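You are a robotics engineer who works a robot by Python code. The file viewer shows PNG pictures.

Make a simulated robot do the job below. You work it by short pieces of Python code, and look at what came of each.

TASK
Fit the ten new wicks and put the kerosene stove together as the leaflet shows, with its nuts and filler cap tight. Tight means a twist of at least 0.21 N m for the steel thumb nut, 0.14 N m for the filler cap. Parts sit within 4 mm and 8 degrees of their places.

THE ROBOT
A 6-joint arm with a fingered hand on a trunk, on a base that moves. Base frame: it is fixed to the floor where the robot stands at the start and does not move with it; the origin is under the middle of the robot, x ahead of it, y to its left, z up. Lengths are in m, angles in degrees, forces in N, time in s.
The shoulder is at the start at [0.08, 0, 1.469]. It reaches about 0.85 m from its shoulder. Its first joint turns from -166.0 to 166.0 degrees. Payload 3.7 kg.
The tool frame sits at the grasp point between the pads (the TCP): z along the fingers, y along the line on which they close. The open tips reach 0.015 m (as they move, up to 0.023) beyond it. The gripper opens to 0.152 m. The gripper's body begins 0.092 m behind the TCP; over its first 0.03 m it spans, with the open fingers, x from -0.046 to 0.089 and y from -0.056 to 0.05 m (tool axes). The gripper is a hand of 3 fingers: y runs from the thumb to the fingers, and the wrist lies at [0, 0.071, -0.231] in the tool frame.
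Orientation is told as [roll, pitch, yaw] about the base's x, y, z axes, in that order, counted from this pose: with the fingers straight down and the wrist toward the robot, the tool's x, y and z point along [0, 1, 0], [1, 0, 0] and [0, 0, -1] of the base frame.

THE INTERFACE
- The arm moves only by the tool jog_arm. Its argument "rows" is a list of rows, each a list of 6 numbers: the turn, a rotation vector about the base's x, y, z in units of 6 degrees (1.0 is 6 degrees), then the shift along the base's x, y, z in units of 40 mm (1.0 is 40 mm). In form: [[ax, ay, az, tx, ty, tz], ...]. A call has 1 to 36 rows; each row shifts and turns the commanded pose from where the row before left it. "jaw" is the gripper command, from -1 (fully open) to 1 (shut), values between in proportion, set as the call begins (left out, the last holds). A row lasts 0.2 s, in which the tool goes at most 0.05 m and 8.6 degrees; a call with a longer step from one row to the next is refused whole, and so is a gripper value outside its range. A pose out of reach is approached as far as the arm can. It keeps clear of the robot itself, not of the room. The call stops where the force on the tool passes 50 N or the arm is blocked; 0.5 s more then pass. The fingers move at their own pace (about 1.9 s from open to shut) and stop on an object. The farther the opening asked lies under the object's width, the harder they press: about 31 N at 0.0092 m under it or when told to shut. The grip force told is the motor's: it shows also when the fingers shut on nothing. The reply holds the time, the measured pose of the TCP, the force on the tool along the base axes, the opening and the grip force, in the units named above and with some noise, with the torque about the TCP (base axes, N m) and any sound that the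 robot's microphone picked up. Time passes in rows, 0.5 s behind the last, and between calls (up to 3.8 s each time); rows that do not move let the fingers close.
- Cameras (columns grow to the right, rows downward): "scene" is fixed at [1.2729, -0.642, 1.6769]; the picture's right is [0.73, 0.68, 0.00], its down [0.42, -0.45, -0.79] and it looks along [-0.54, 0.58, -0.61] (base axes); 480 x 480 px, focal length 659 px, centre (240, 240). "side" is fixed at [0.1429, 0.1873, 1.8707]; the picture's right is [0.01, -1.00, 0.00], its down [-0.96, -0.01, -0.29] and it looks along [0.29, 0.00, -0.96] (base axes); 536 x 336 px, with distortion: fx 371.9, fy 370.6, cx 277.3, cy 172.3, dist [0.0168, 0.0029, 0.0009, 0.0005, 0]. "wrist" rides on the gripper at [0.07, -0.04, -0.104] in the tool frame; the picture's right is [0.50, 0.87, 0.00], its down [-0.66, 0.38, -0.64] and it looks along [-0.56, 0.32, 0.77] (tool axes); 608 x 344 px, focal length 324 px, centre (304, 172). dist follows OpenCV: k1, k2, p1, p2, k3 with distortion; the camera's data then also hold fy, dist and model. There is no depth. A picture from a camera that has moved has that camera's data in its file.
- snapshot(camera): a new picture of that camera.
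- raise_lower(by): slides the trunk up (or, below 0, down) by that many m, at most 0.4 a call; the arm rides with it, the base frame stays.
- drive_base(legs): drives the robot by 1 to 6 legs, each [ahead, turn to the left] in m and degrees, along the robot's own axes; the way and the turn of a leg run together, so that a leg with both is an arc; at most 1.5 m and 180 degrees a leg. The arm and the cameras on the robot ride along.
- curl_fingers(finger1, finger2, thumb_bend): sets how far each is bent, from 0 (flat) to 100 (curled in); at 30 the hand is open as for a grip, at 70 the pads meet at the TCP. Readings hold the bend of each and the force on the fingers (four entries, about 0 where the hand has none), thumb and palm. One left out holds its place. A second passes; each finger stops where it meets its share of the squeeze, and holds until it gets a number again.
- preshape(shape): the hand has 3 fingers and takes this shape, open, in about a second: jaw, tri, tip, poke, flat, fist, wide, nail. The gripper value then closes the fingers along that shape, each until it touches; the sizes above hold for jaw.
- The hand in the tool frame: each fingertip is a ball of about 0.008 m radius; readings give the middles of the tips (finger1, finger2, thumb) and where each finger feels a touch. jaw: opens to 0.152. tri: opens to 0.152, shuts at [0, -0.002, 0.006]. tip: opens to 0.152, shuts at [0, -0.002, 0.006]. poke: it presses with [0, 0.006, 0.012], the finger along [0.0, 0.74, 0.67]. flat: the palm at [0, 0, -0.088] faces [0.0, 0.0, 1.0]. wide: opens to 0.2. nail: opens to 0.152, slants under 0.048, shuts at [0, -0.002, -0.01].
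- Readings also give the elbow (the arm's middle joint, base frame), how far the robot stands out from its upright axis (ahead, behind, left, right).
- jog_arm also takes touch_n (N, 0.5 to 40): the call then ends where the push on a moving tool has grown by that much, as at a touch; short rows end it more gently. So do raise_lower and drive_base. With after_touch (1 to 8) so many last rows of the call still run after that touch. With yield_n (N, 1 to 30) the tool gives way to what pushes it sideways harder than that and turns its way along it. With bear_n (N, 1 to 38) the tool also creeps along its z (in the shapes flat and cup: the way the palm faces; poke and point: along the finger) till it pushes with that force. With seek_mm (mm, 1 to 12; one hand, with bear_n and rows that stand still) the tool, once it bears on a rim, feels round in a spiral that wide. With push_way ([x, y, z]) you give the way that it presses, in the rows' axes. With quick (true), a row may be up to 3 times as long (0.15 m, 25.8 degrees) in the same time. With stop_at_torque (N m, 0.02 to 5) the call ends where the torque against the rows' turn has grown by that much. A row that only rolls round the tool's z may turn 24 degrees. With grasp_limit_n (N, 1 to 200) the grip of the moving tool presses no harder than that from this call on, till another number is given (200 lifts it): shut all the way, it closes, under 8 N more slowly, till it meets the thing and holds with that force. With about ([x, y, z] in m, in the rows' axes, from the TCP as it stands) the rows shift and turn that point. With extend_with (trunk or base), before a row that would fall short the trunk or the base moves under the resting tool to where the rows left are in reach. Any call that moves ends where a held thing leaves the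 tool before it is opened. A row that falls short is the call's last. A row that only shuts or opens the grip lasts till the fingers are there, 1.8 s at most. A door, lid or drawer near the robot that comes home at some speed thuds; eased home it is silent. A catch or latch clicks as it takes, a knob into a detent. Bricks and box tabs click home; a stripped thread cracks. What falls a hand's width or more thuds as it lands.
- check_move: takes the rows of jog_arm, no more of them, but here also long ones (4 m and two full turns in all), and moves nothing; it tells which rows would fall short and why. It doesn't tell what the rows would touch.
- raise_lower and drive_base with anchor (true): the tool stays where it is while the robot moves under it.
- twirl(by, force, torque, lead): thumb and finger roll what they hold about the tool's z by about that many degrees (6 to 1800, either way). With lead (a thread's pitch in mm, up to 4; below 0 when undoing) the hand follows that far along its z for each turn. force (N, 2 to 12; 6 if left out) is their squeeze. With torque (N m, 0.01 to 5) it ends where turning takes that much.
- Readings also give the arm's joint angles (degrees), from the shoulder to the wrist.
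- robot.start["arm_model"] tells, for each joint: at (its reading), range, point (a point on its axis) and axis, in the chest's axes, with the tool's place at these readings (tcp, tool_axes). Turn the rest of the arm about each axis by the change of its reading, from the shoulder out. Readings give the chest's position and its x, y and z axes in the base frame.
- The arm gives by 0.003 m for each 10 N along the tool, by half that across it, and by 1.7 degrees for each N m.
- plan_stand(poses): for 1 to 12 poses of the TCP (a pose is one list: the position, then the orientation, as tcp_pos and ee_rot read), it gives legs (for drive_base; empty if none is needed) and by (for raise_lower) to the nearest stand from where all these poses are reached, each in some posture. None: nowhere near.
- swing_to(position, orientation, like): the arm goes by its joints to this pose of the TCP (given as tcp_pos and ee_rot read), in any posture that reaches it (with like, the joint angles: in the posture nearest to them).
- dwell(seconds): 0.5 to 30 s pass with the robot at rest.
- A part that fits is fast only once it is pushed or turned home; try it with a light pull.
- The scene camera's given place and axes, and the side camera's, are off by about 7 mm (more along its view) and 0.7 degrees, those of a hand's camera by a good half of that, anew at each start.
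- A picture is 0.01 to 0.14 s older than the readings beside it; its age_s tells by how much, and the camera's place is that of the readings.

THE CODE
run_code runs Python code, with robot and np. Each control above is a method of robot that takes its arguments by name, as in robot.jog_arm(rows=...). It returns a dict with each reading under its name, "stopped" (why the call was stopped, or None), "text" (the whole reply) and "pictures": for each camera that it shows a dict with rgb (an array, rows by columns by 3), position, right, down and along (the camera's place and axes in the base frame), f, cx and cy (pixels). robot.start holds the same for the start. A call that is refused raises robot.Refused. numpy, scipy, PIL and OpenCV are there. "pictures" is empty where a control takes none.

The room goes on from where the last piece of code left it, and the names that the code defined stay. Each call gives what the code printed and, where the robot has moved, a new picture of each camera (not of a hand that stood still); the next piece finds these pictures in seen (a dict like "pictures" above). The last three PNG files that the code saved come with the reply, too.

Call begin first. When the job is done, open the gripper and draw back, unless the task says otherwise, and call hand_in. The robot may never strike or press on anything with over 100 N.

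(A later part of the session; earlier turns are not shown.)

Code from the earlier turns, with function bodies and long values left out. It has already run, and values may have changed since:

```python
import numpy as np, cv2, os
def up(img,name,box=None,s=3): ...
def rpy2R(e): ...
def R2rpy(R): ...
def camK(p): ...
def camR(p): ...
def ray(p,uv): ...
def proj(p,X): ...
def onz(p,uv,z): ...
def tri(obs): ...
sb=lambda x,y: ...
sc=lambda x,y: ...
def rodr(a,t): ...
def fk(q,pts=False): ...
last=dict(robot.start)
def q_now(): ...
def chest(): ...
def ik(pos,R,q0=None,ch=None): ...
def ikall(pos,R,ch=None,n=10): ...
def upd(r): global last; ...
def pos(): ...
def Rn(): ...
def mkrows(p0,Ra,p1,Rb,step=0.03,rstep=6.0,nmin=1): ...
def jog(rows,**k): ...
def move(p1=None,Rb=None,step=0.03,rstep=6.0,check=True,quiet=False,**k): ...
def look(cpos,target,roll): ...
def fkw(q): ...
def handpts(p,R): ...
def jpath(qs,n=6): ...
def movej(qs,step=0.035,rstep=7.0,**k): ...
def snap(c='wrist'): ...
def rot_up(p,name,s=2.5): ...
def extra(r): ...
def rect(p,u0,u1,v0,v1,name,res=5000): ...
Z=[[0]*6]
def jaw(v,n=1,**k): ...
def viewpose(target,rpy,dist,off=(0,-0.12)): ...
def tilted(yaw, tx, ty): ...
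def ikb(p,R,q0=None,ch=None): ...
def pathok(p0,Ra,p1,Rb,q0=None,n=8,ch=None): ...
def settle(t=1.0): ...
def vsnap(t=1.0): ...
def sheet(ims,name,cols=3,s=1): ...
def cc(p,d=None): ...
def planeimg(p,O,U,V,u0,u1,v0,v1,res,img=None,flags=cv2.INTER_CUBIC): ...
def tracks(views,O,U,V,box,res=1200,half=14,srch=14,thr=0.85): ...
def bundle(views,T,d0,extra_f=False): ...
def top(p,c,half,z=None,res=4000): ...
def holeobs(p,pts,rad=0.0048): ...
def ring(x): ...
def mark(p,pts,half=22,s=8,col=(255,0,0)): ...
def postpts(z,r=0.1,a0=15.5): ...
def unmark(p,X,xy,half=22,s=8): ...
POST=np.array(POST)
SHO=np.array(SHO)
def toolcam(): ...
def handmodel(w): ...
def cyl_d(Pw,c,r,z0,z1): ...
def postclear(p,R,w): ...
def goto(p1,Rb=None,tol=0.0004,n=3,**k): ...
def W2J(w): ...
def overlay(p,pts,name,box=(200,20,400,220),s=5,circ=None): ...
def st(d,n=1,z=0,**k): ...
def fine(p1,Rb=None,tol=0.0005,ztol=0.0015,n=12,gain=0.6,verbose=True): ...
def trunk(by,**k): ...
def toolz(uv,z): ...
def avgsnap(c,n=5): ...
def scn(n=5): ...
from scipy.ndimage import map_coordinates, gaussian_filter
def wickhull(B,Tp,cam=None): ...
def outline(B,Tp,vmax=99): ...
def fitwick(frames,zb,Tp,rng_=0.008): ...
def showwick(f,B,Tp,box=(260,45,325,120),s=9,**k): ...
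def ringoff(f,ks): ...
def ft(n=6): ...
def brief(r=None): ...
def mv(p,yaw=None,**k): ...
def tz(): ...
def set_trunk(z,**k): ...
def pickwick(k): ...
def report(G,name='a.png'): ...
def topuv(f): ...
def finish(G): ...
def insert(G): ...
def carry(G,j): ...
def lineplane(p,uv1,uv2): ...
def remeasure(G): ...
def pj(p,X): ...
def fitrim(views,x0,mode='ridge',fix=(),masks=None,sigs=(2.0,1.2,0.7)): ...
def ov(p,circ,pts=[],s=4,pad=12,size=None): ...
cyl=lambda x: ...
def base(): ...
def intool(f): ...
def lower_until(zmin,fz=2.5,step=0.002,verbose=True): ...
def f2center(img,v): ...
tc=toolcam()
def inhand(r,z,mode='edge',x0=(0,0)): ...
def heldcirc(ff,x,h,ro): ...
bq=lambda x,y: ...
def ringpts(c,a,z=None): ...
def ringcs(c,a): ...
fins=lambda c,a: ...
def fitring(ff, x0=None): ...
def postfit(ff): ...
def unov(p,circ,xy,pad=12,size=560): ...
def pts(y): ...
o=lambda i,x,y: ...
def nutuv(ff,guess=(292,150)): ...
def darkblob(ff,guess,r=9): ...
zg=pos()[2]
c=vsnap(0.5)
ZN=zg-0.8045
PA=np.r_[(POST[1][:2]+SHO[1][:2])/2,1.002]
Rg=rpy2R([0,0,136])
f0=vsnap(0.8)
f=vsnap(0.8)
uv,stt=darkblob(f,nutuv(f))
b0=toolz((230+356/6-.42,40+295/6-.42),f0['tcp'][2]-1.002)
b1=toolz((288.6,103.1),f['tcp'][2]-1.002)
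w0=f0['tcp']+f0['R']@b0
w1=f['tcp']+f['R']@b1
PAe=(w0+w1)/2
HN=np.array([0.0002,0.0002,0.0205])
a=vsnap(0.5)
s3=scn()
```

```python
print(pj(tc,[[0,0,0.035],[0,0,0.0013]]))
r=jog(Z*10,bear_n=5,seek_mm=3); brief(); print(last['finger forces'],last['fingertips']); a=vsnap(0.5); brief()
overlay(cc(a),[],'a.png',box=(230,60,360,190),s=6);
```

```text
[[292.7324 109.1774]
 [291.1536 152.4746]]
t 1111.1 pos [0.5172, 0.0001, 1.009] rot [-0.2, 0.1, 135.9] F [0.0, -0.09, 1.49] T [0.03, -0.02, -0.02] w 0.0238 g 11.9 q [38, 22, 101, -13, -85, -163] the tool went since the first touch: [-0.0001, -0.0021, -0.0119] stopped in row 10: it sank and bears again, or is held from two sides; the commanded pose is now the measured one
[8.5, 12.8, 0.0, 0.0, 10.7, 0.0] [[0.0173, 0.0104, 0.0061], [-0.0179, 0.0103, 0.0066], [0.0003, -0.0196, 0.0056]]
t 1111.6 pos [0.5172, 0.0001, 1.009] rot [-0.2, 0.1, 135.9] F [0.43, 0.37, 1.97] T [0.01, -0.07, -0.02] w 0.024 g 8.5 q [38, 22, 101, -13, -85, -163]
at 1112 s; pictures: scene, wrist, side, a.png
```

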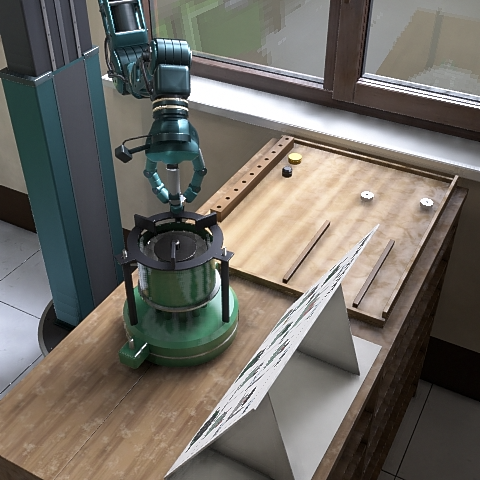

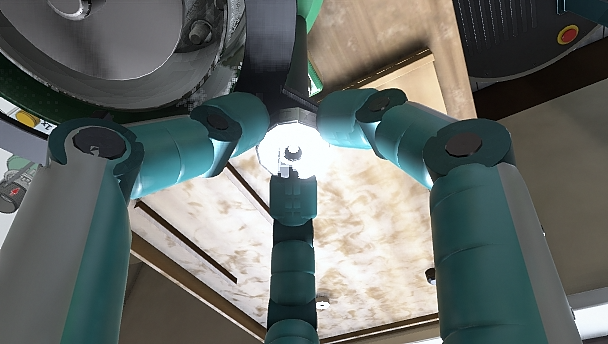

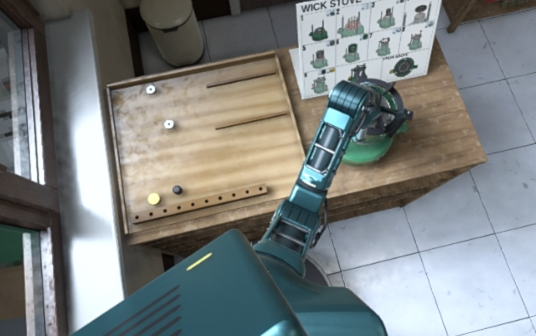

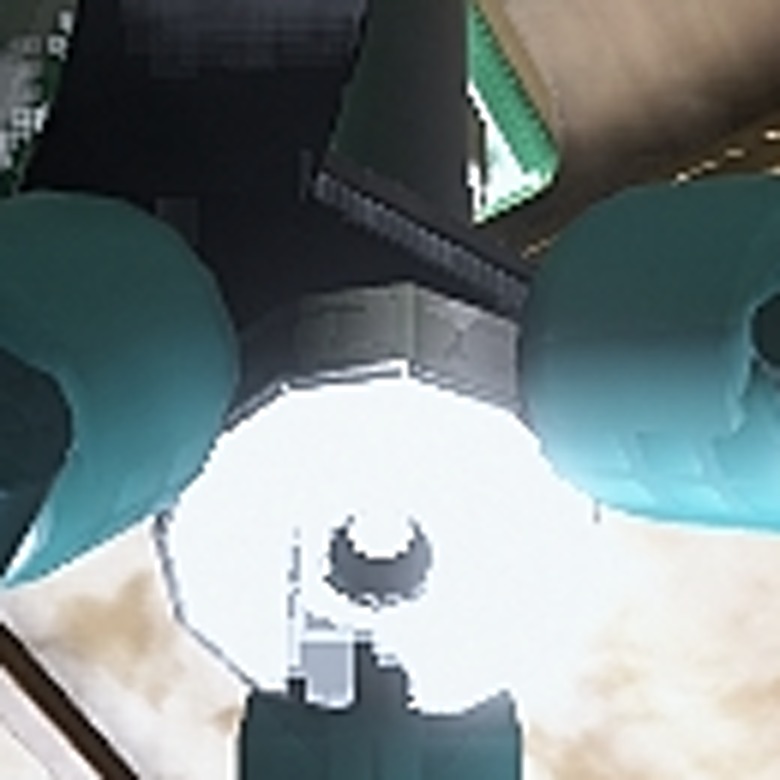

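```python
jog(Z,grasp_limit_n=200) if False else None
r=upd(robot.twirl(by=120,force=8,torque=0.3,lead=1.0)); print(r['text']); a=vsnap(0.5)
overlay(cc(a),[],'a.png',box=(230,60,360,190),s=6);
```

```text
time: 1137.5
tcp_pos: [0.5166, -0.0003, 1.0073]
ee_rot: [-0.2, -0.3, 115.6]
contact_force: [0.1, -0.2, -0.4]
mean force: [-0.23, 0.11, -0.67]
torque: [-0.02, -0.01, 0.01]
gripper_width: 0.0336
grasp_force: 0.1
shape: tip
bend: [61.0, 60.0, 61.0]
finger forces: [0.1, 0.0, 0.0, 0.0, 0.1, 0.1]
fingertips: [[0.0217, 0.0137, 0.0058], [-0.0228, 0.013, 0.0073], [0.0, -0.0259, 0.0059]]
joint angles: [34.9, 23.7, 0.0, 97.5, -26.0, -90.0, -143.7]
elbow: [0.2576, 0.1485, 1.1331]
trunk travel left (down, up): [-0.792, 0.048]
robot x, y, heading: [0.0177, 0.1878, 14.4]
stands out: [0.489, 0.268, 0.304, 0.38]
chest position: [0.0234, 0.19, 1.4312]
chest axes: [[0.9697, 0.2443, 0.0], [-0.2443, 0.9697, 0.0001], [0.0, -0.0001, 1.0]]
fingers rolled: 120.0
strokes: 4
at 1138 s; pictures: scene, wrist, side, a.png
```

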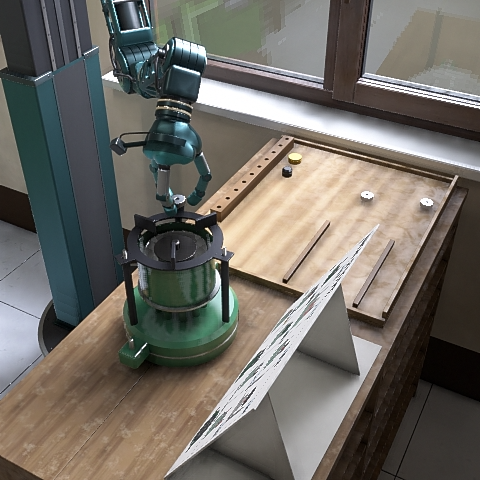

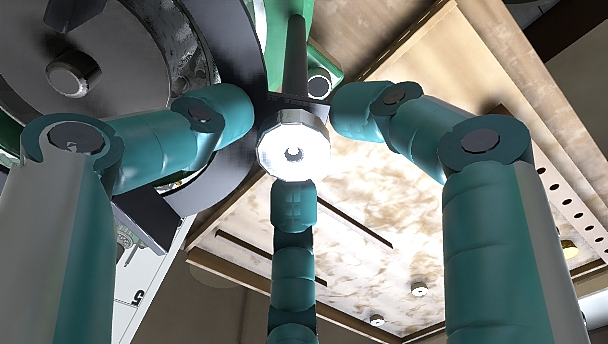

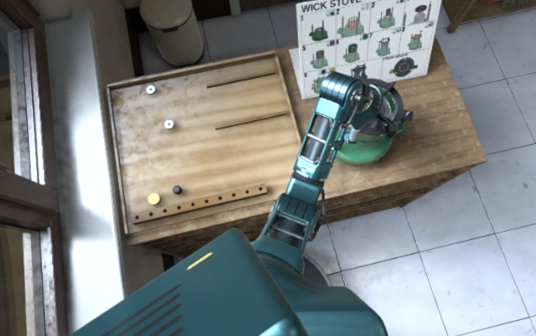

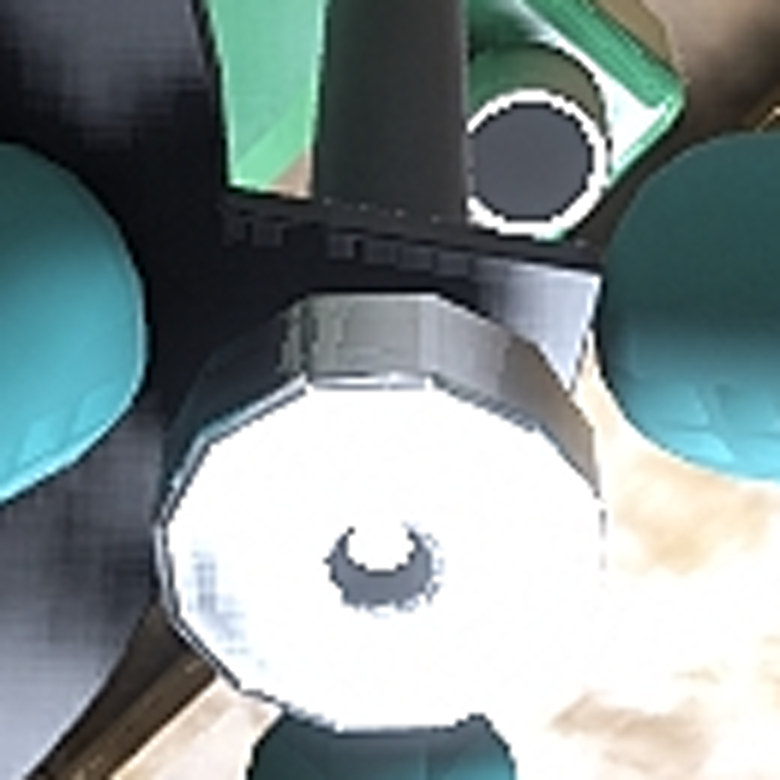

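```python
r=upd(robot.twirl(by=720,force=8,torque=0.12,lead=1.0)); brief(); a=vsnap(0.5)
overlay(cc(a),[],'a.png',box=(230,60,360,190),s=6);
```

```text
t 1202.7 pos [0.5165, 0.0003, 1.0046] rot [-1.6, 0.0, 84.6] F [0.34, 0.15, 0.29] T [0.02, 0.0, 0.0] w 0.0325 g 0.0 q [32, 28, 90, -39, -102, -116] fingers rolled: 310.0 strokes: 10
at 1203 s; pictures: scene, wrist, side, a.png
```

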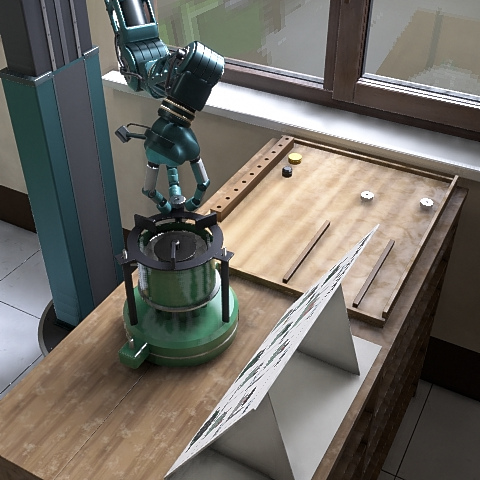

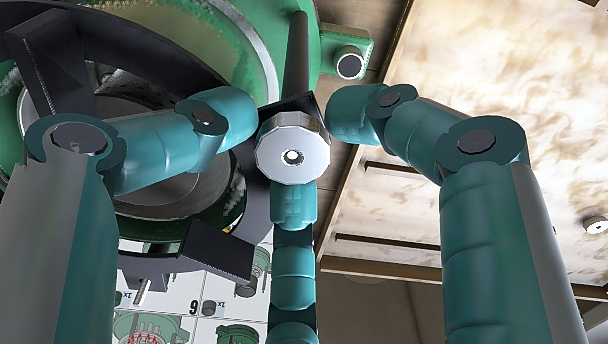

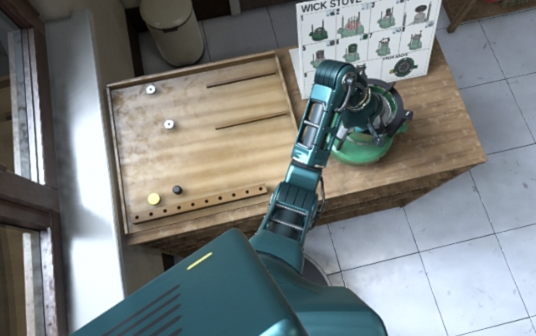

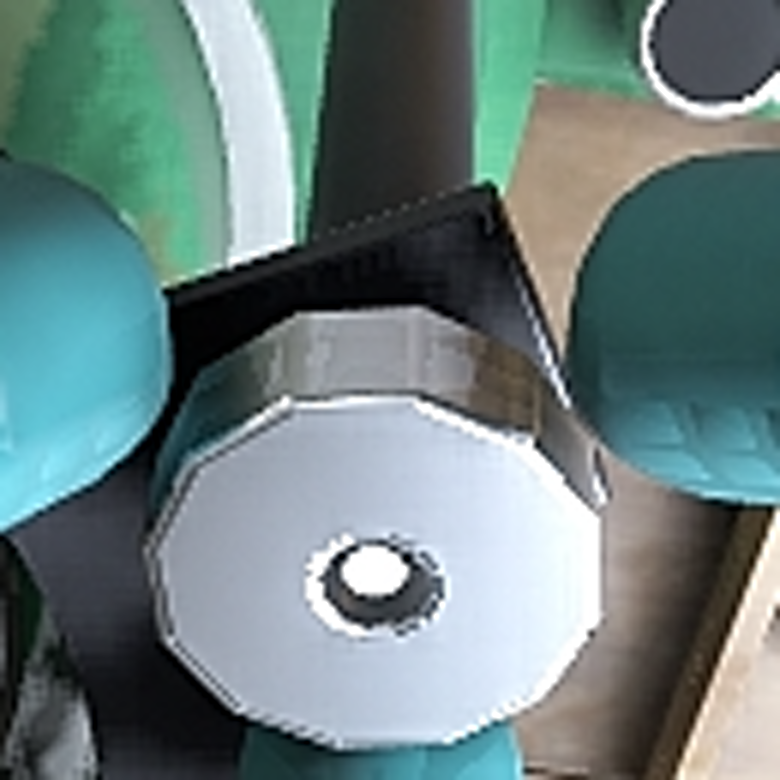

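```python
import inspect
from PIL import Image
w=snap('wrist'); s=snap('scene'); d=snap('side')
Image.fromarray(w['rgb']).resize((1216,688),Image.BICUBIC).save('w.png')
Image.fromarray(s['rgb']).resize((960,960),Image.BICUBIC).save('s.png')
Image.fromarray(d['rgb']).resize((1072,672),Image.BICUBIC).save('d.png')
```

```text
at 1203 s; pictures: w.png, s.png, d.png
```

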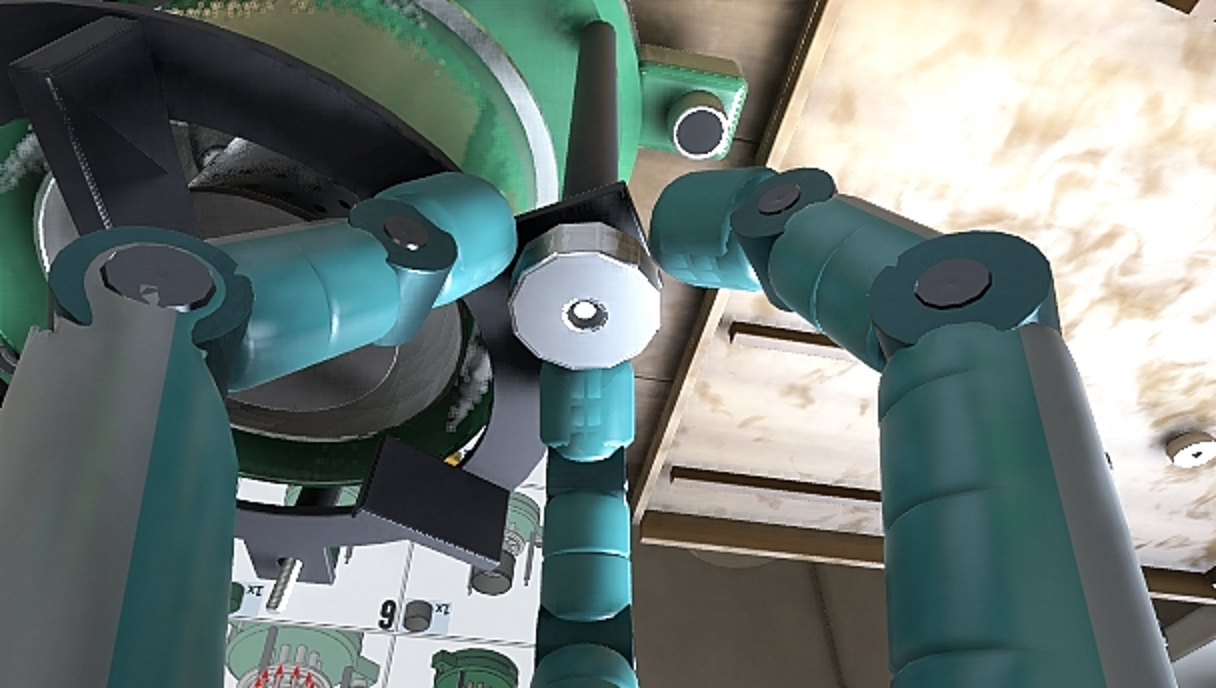

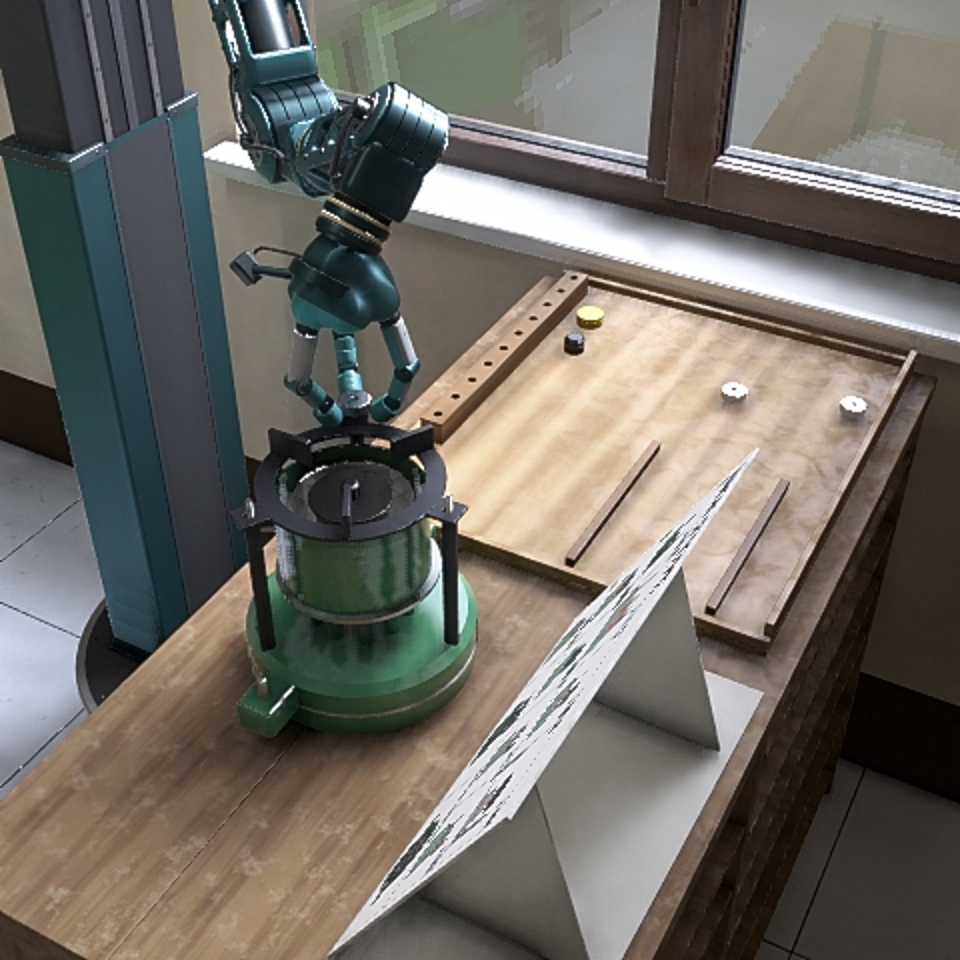

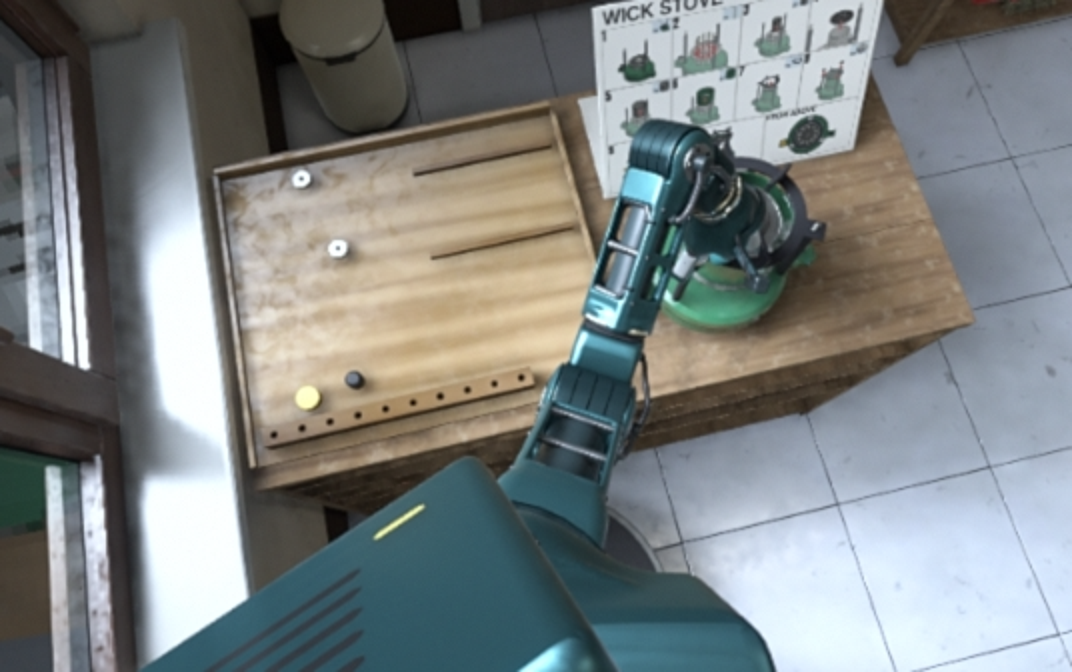

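```python
trunk(0.002); 
PA=np.array([0.5165,0.0001])
mv([*PA,1.0068],115,rstep=5); fine([*PA,1.0068],rpy2R([0,0,115]))
F0,T0=ft(6); print('base',F0,T0); brief()
jog(Z*3,jaw=1.0,grasp_limit_n=20); settle(0.7); brief(); print(last['finger forces'],last['touch'],last['fingertips'])
F,T=ft(6); print(F-F0,T-T0)
f=vsnap(0.5); up(f['rgb'],'w.png',(190,60,400,260),4)
```

```text
fine err [ 0.2  0.3 -0.2] it 7
base [ 0.1567  0.075  -0.0567] [ 0.0167  0.0083 -0.    ]
t 1212.7 pos [0.5167, 0.0003, 1.0067] rot [-0.2, -0.1, 114.9] F [0.17, -0.04, -0.11] T [0.02, 0.04, 0.01] w 0.0347 g 0.0 q [35, 24, 97, -26, -90, -143]
t 1215.4 pos [0.5165, 0.0005, 1.0061] rot [-0.2, -0.2, 115.0] F [-0.69, 2.62, -0.17] T [0.02, 0.01, 0.06] w 0.0252 g 20.2 q [35, 24, 97, -26, -90, -143]
[17.6, 19.7, 0.0, 0.1, 15.2, 0.1] [[0.0123, 0.0081, 0.0048], [-0.0145, 0.0072, 0.0064], [0.0002, -0.0129, 0.0055]] [[0.0181, 0.0096, 0.005], [-0.0179, 0.0101, 0.0056], [0.0, -0.0179, 0.0052]]
[-0.72    2.3483  0.1267] [ 0.0133 -0.0017  0.0333]
at 1219 s; pictures: scene, wrist, side, w.png
```

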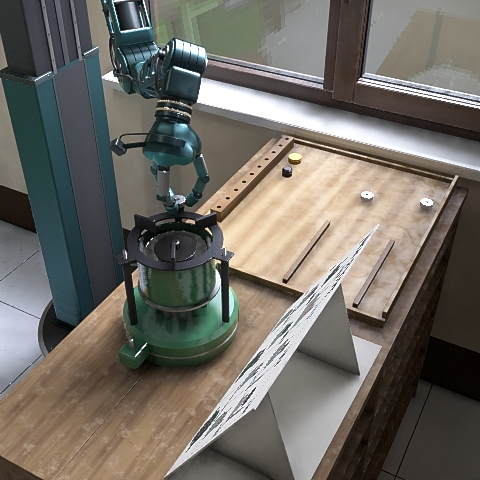

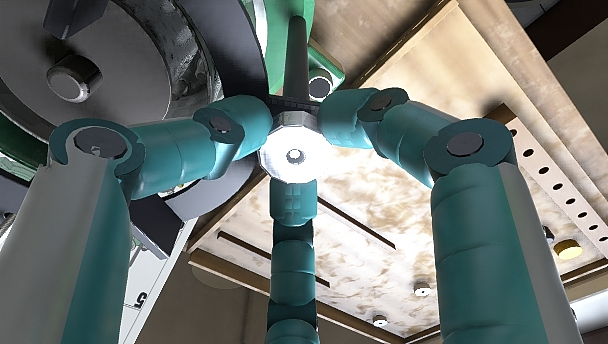

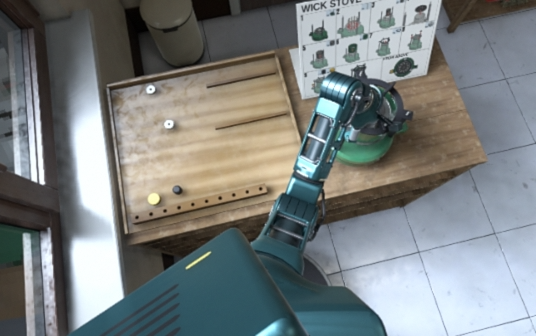

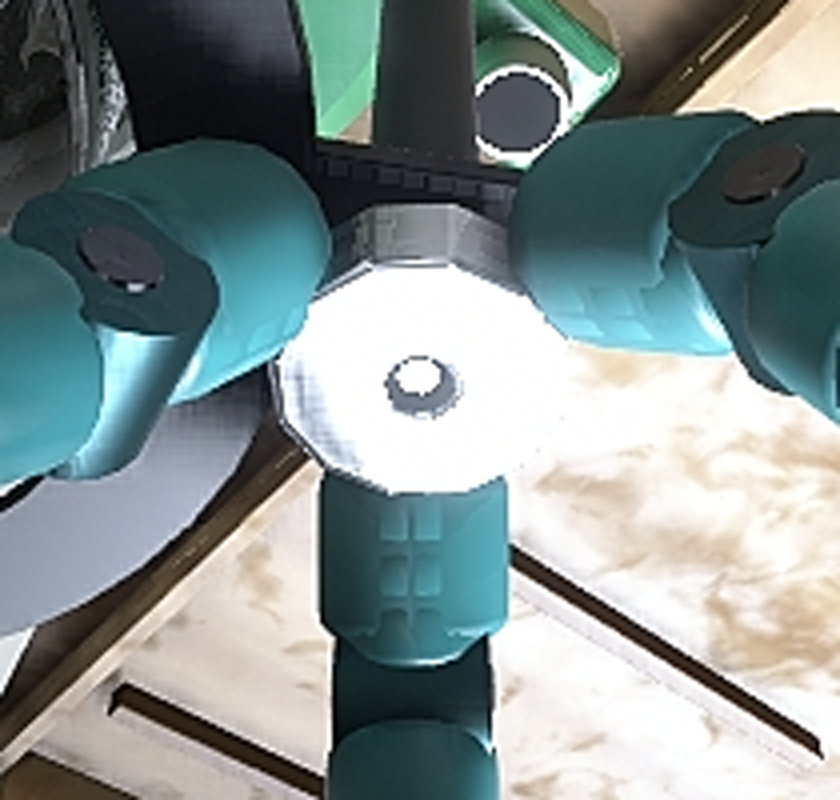

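```python
def tighten(goal,T0,F0,maxdeg=30,step=2.0,n=3,keep=None):
    tot=0; log=[]
    while tot<maxdeg:
        r=jog([[0,0,-step/6,0,0,0]]); tot+=step
        if r['stopped']: brief(); break
        F,T=ft(n); tzq=T[2]-T0[2]
        if tzq>goal-0.04:
            F2,T2=ft(5); tzq=(T[2]*n+T2[2]*5)/(n+5)-T0[2]
        print('yaw',last['ee_rot'][2],'Tz %.3f'%tzq,'F',np.round(F-F0,1),'w',last['gripper_width'],last['finger forces'],last['tcp_pos'],*[l for l in extra(last) if not l.startswith(('touch:','mean force'))])
        log.append(tzq)
        if keep is not None: keep.append(snap()['rgb'][100:200,240:350])
        if tzq>=goal or np.linalg.norm(F-F0)>10: break
    return log
kk=[]
lg=tighten(0.29,T0,F0,maxdeg=24,keep=kk)
sheet(kk,'k.png',4,3)
```

```text
yaw 113.4 Tz 0.023 F [-1.5  2.3  0. ] w 0.025 [17.3, 19.7, 0.0, 0.0, 15.7, 0.0] [0.5165, 0.0001, 1.0062]
yaw 111.2 Tz 0.033 F [-1.1  0.8  0. ] w 0.025 [16.9, 19.1, 0.0, 0.0, 16.5, 0.1] [0.5165, 0.0003, 1.0062]
yaw 109.2 Tz 0.013 F [0.5 1.9 0. ] w 0.0246 [16.2, 19.6, 0.0, 0.0, 15.7, 0.1] [0.5163, 0.0002, 1.0062]
yaw 107.2 Tz 0.030 F [-1.9  2.4  0.2] w 0.0253 [17.0, 19.3, 0.0, 0.0, 15.3, 0.0] [0.5164, 0.0001, 1.0062]
yaw 105.6 Tz 0.020 F [-2.  2.  0.] w 0.0251 [16.5, 19.0, 0.0, 0.1, 15.4, 0.1] [0.5164, 0.0001, 1.0062]
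yaw 103.1 Tz 0.023 F [-2.   2.3  0.1] w 0.0262 [16.2, 18.9, 0.0, 0.0, 14.3, 0.0] [0.5164, 0.0003, 1.0062]
yaw 101.2 Tz 0.033 F [-2.2  2.2  0.2] w 0.0256 [16.7, 19.2, 0.0, 0.1, 14.8, 0.0] [0.5164, 0.0005, 1.006]
yaw 99.1 Tz 0.020 F [-2.2  2.   0.2] w 0.0252 [16.3, 19.1, 0.0, 0.0, 14.8, 0.0] [0.5164, 0.0005, 1.0061]
yaw 97.1 Tz 0.043 F [-1.1  2.6  0.2] w 0.0255 [16.1, 19.1, 0.0, 0.0, 13.9, 0.1] [0.5163, 0.0004, 1.0061]
yaw 95.2 Tz 0.023 F [-2.5  2.6 -0.3] w 0.0251 [16.5, 18.9, 0.0, 0.0, 14.8, 0.0] [0.5163, 0.0004, 1.0062]
yaw 93.2 Tz 0.050 F [-2.4  2.2  0.3] w 0.0248 [16.0, 18.8, 0.1, 0.1, 14.8, 0.0] [0.5164, 0.0004, 1.0062]
yaw 91.3 Tz 0.043 F [-2.1  2.2 -0. ] w 0.0249 [15.8, 18.9, 0.1, 0.0, 15.0, 0.0] [0.5163, 0.0004, 1.0062]
at 1246 s; pictures: scene, wrist, side, k.png
```

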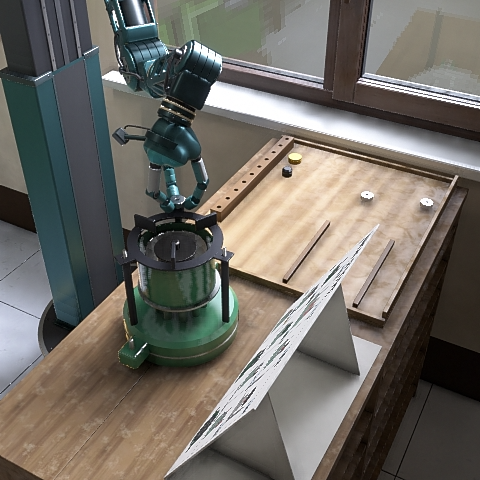

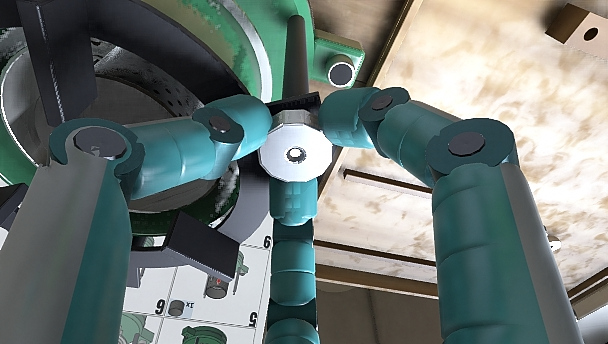

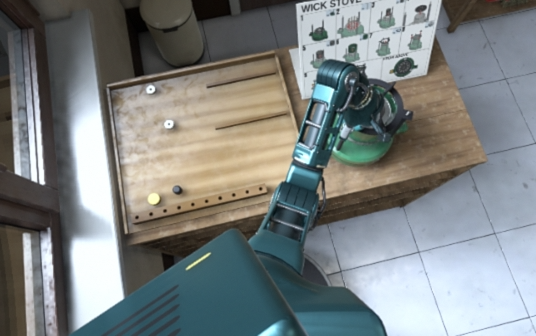

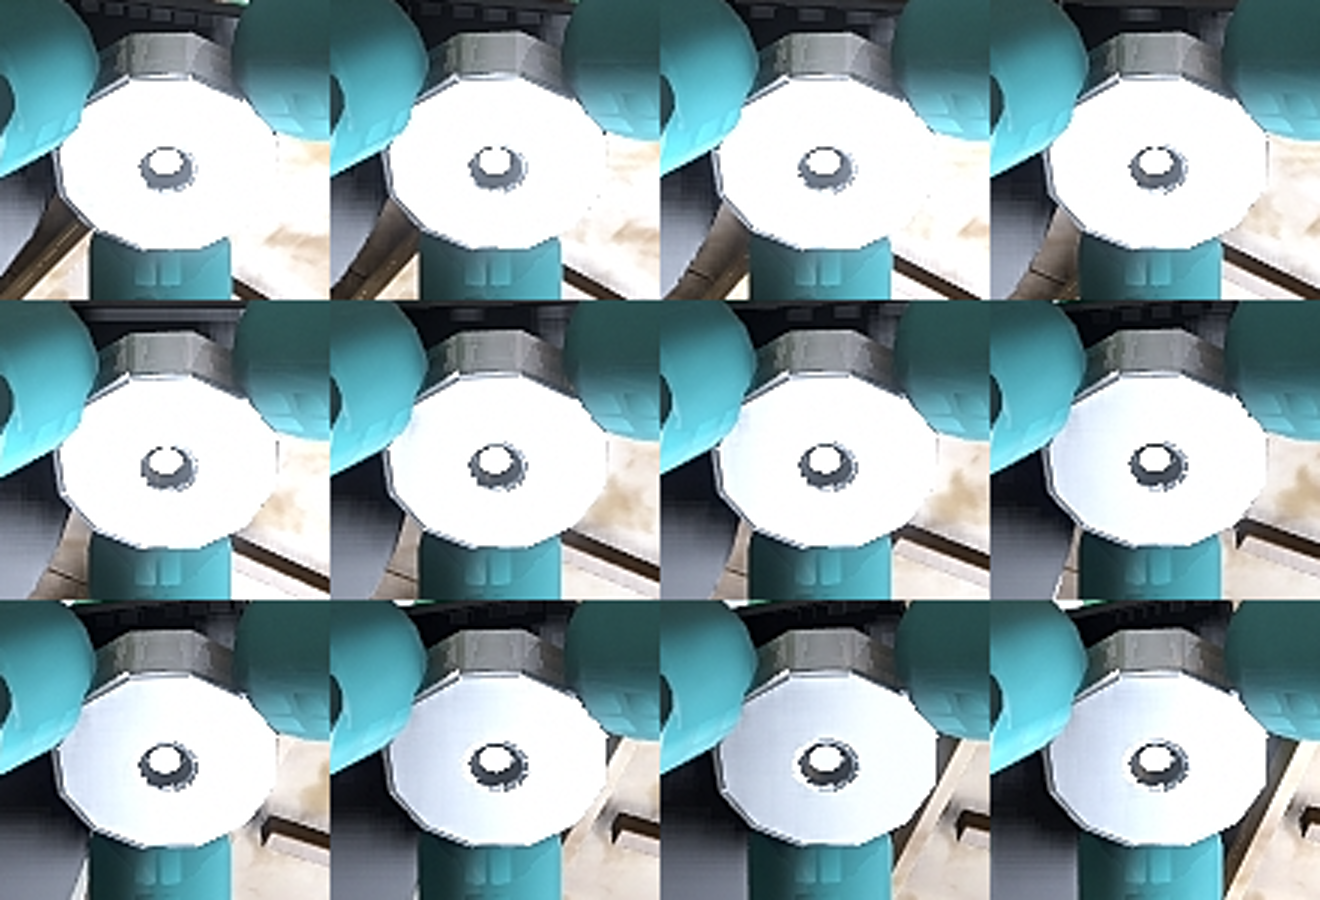

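```python
def stroke(y1,T0,F0,tq=0.12,rstep=3.0):
    y=last['ee_rot'][2]; n=int(np.ceil((y-y1)/rstep))
    r=jog([[0,0,-(y-y1)/n/6,0,0,0]]*n,stop_at_torque=tq)
    stp=r['stopped']; ex=[l for l in extra(r) if not l.startswith(('touch:','mean force'))]
    F,T=ft(4); print('stroke to',last['ee_rot'],'Tz %.3f'%(T[2]-T0[2]),'F',np.round(F-F0,1),last['tcp_pos'],last['gripper_width'],last['finger forces'],stp,ex)
    return stp,T[2]-T0[2]
stroke(60,T0,F0)
f=vsnap(0.5); k1=[f['rgb'][100:200,240:350]]
jog(Z*2,jaw=W2J(0.036)); settle(0.5); brief()
mv([*PA,1.0068],135,rstep=8); fine([*PA,1.0068],rpy2R([0,0,135]))
jog(Z*3,jaw=1.0,grasp_limit_n=20); settle(0.7); brief()
f=vsnap(0.5); k1.append(f['rgb'][100:200,240:350])
stroke(60,T0,F0)
f=vsnap(0.5); k1.append(f['rgb'][100:200,240:350])
sheet(k1,'k.png',3,4)
```

```text
stroke to [0.0, -0.4, 60.0] Tz 0.013 F [-2.6  2.5  0.1] [0.5158, 0.0006, 1.0062] 0.0247 [16.4, 18.7, 0.1, 0.0, 16.0, 0.0] None []
t 1253.5 pos [0.5152, -0.0004, 1.0085] rot [-0.1, -0.5, 60.0] F [-0.08, 0.04, 0.06] T [0.03, 0.0, 0.01] w 0.0346 g 0.0 q [33, 34, 79, -43, -115, -97]
  fine err [ 0.2 -0.2 -0.8] it 2
t 1259.7 pos [0.516, 0.0017, 1.0063] rot [-0.3, 0.1, 134.8] F [-1.01, 0.63, -0.04] T [-0.02, 0.0, -0.03] w 0.0241 g 13.8 q [38, 22, 100, -14, -84, -162]
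stroke to [0.0, 0.1, 59.9] Tz 0.033 F [-2.1  0.1  0.1] [0.5163, 0.0007, 1.0069] 0.0234 [15.4, 11.8, 0.0, 0.0, 11.5, 0.0] None []
at 1268 s; pictures: scene, wrist, side, k.png
```

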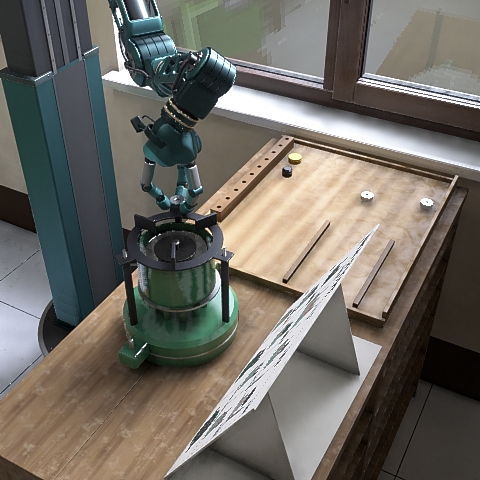

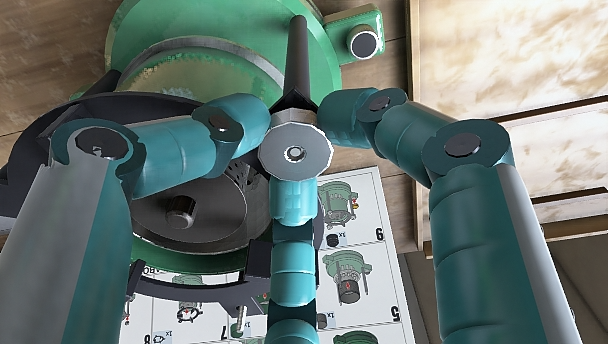

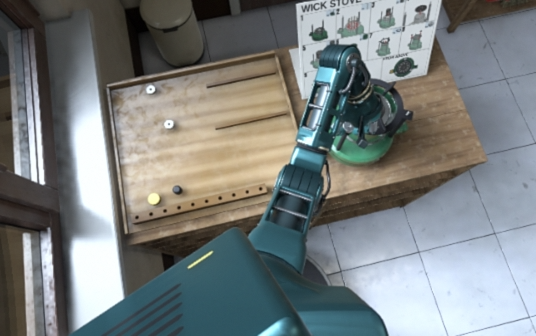

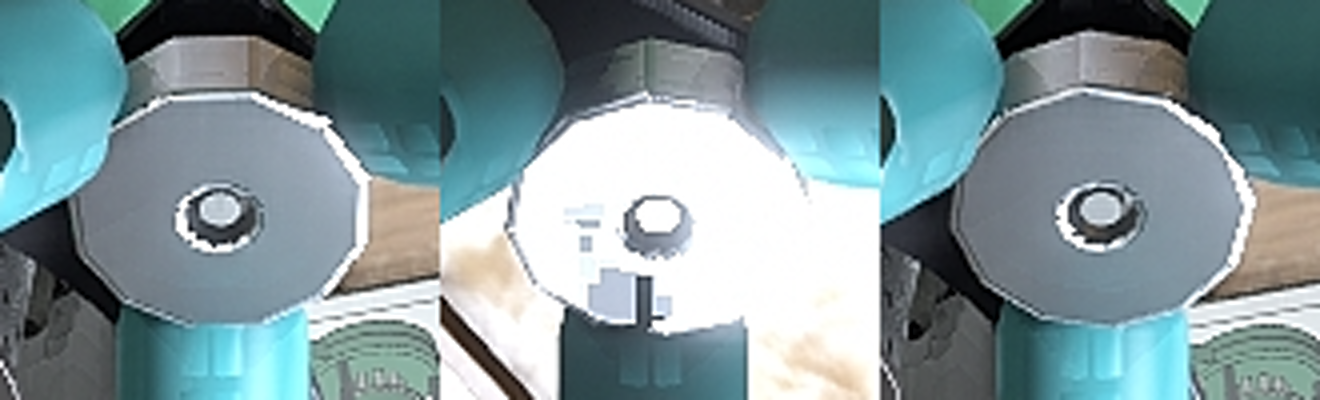

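```python
ff,x=inhand(0.0135,0.0015)
print(last['tcp_pos'],last['fingertips'])
for z in [-0.002,0,0.002,0.004]: print(z,np.round(toolz((294.5,153.5),z),4))
s=scn(8)
uv=pj(s,[[0.5138,0.0019,0.995]])[0]; print(uv)
u,v=uv.astype(int); up(s['rgb'],'s.png',(u-40,v-40,u+40,v+40),10)
im=ov(intool(ff),[(x[:3],x[3])],size=600); Image.fromarray(im).save('k.png')
```

```text
inhand [ 0.0016  0.0002 -0.0017  0.0135] 0.0235 [15.2, 10.9, 0.0, 0.1, 11.5, 0.0]
[0.5162, 0.0008, 1.0069] [[0.0167, 0.0097, 0.0057], [-0.0186, 0.0102, 0.0056], [0.0001, -0.0188, 0.0066]]
-0.002 [ 0.0024  0.0002 -0.002 ]
0 [0.0011 0.0009 0.    ]
0.002 [-0.0003  0.0016  0.002 ]
0.004 [-0.0016  0.0023  0.004 ]
[177.0227 203.4194]
at 1269 s; pictures: scene, wrist, side, s.png, k.png
```

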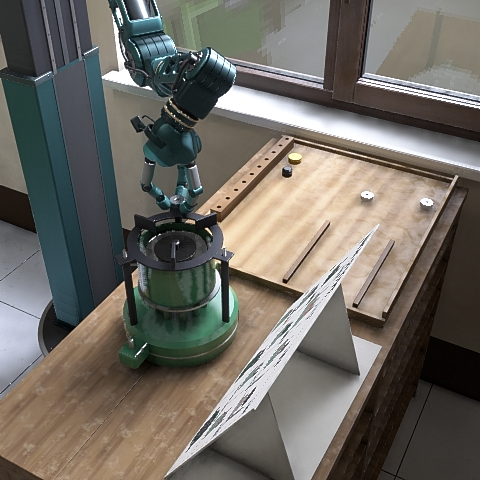

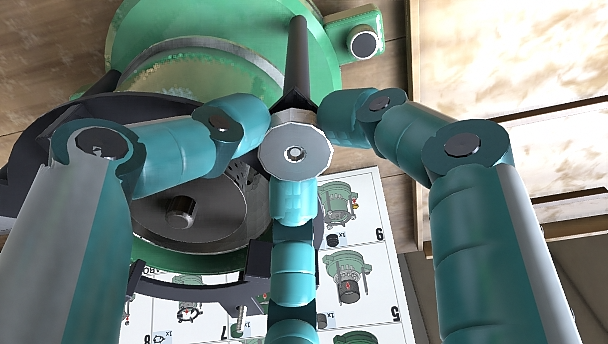

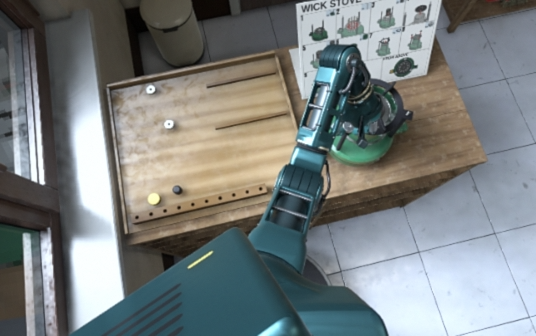

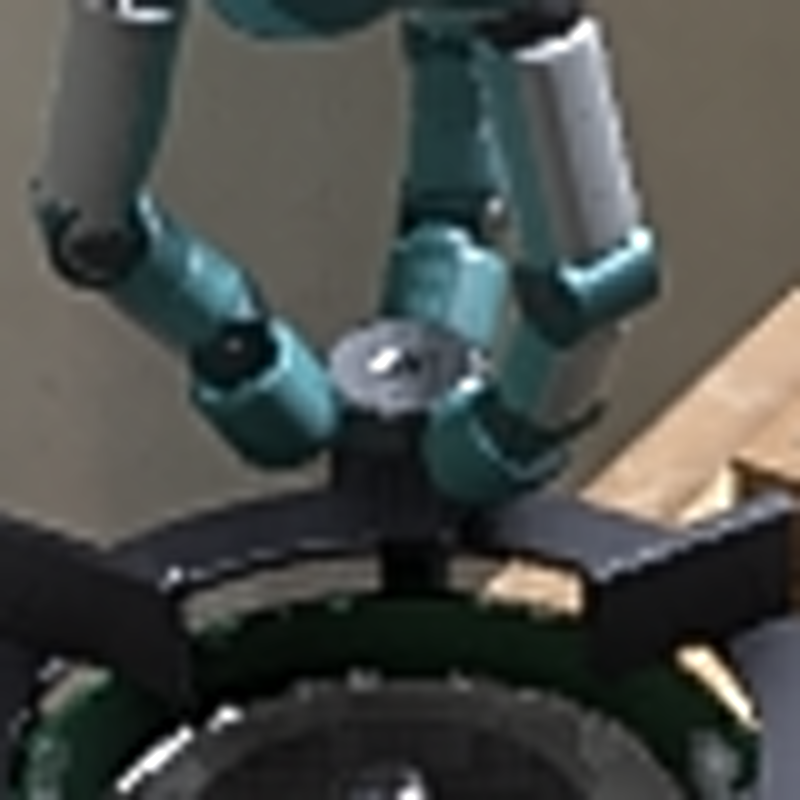

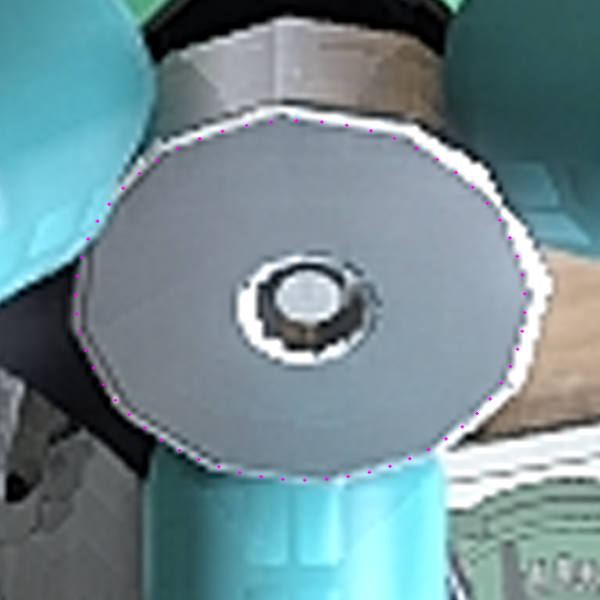

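```python
Fa,Ta=ft(3); print(Fa)
for i in range(3):
    trunk(0.001); F,T=ft(2); print(last['tcp_pos'],np.round(F-Fa,2),last['finger forces'])
    if F[2]-Fa[2]<-3: break
f=vsnap(0.5); k1.append(f['rgb'][100:200,240:350]); sheet(k1[-2:],'k.png',2,5)
trunk(-0.001*(i+1)); F,T=ft(2); print(last['tcp_pos'],np.round(F-Fa,2),last['finger forces'])
```

```text
[-2.0633  0.3767  0.0933]
[0.5162, 0.0009, 1.0069] [ 0.5   0.29 -0.26] [16.8, 11.6, 0.0, 0.0, 11.3, 0.1]
[0.5163, 0.0007, 1.007] [ 0.2   0.04 -2.87] [20.0, 14.3, 0.0, 0.1, 15.1, 0.0]
[0.5164, 0.0007, 1.0072] [-0.09  0.71 -5.26] [19.8, 13.8, 0.0, 0.1, 14.3, 0.0]
[0.5163, 0.0008, 1.0068] [ 0.4   0.59 -0.16] [18.5, 12.8, 0.0, 0.0, 13.0, 0.1]
at 1278 s; pictures: scene, wrist, side, k.png
```

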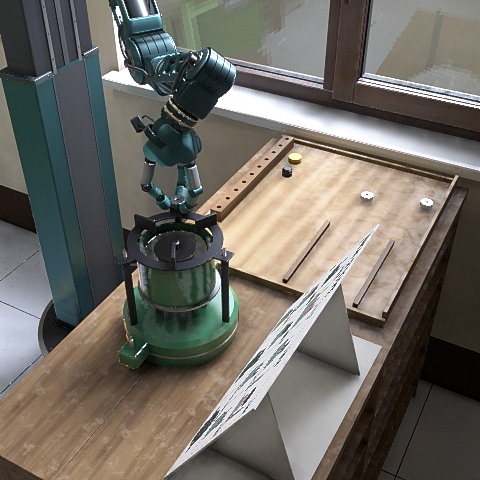

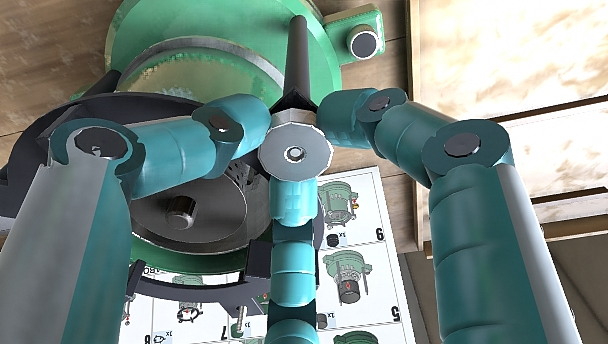

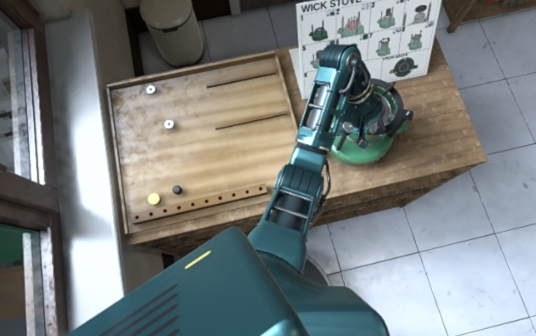

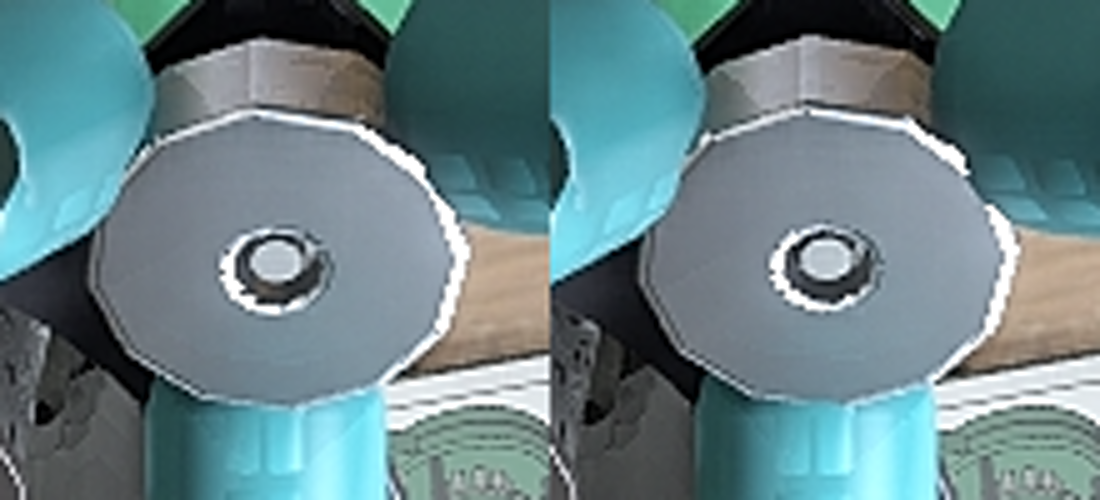

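```python
def regrip(P,z,yaw,g=20,wopen=0.037):
    jog(Z*2,jaw=W2J(wopen)); settle(0.5)
    mv([*P,z],yaw,rstep=8); fine([*P,z],rpy2R([0,0,yaw]),verbose=False,tol=0.0006)
    F0,T0=ft(4)
    jog(Z*3,jaw=1.0,grasp_limit_n=g); settle(0.6)
    print(' regrip',last['tcp_pos'],last['ee_rot'],'g',last['grasp_force'],'w',last['gripper_width'],'F',np.round(np.array(last['mean force'])-F0,1))
    return F0,T0
PA=np.array([0.5160,0.0008]); k1=[]
for i in range(5):
    F0,T0=regrip(PA,1.0066,135)
    stp,tq=stroke(60,T0,F0)
    f=vsnap(0.5); k1.append(f['rgb'][100:200,240:350])
    if stp or tq>0.09 or last['ee_rot'][2]>63: break
sheet(k1,'k.png',3,4)
```

```text
regrip [0.5161, 0.0003, 1.006] [0.1, 0.2, 135.0] g 14.3 w 0.0249 F [ 0.2 -0.7  0. ]
stroke to [0.1, 0.1, 60.2] Tz 0.023 F [-1.2  3.1 -0. ] [0.515, 0.0016, 1.0057] 0.0248 [17.1, 20.8, 0.0, 0.0, 17.1, 0.0] None []
 regrip [0.515, 0.0, 1.0065] [0.1, -0.1, 134.7] g 13.7 w 0.0243 F [-0.   1.   0.1]
stroke to [0.2, 0.0, 59.9] Tz 0.040 F [-0.6  3.5 -0.1] [0.5162, 0.0021, 1.0058] 0.0241 [16.9, 19.1, 0.0, 0.0, 20.5, 0.1] None []
 regrip [0.5169, 0.001, 1.0063] [0.0, 0.0, 134.9] g 13.7 w 0.0248 F [1.6 0.2 0. ]
stroke to [0.1, 0.0, 60.1] Tz 0.030 F [-0.2 -3.1  0.3] [0.5162, -0.0015, 1.0052] 0.0243 [18.5, 16.9, 0.0, 0.1, 18.0, 0.0] None []
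 regrip [0.5156, 0.0001, 1.0056] [0.0, -0.1, 134.8] g 19.7 w 0.0228 F [ 1.  -1.9  0.1]
stroke to [0.0, -0.1, 60.3] Tz 0.037 F [-2.1  1.9 -0.1] [0.5135, 0.0011, 1.0051] 0.0229 [17.1, 20.3, 0.0, 0.1, 18.4, 0.0] None []
 regrip [0.5156, 0.0011, 1.0071] [0.0, -0.1, 134.9] g 19.8 w 0.0237 F [-2.2  2.  -0.1]
stroke to [0.2, 0.0, 60.1] Tz 0.030 F [-1.   3.5 -0. ] [0.516, 0.0013, 1.007] 0.0242 [16.9, 17.1, 0.0, 0.1, 19.2, 0.1] None []
at 1374 s; pictures: scene, wrist, side, k.png
```

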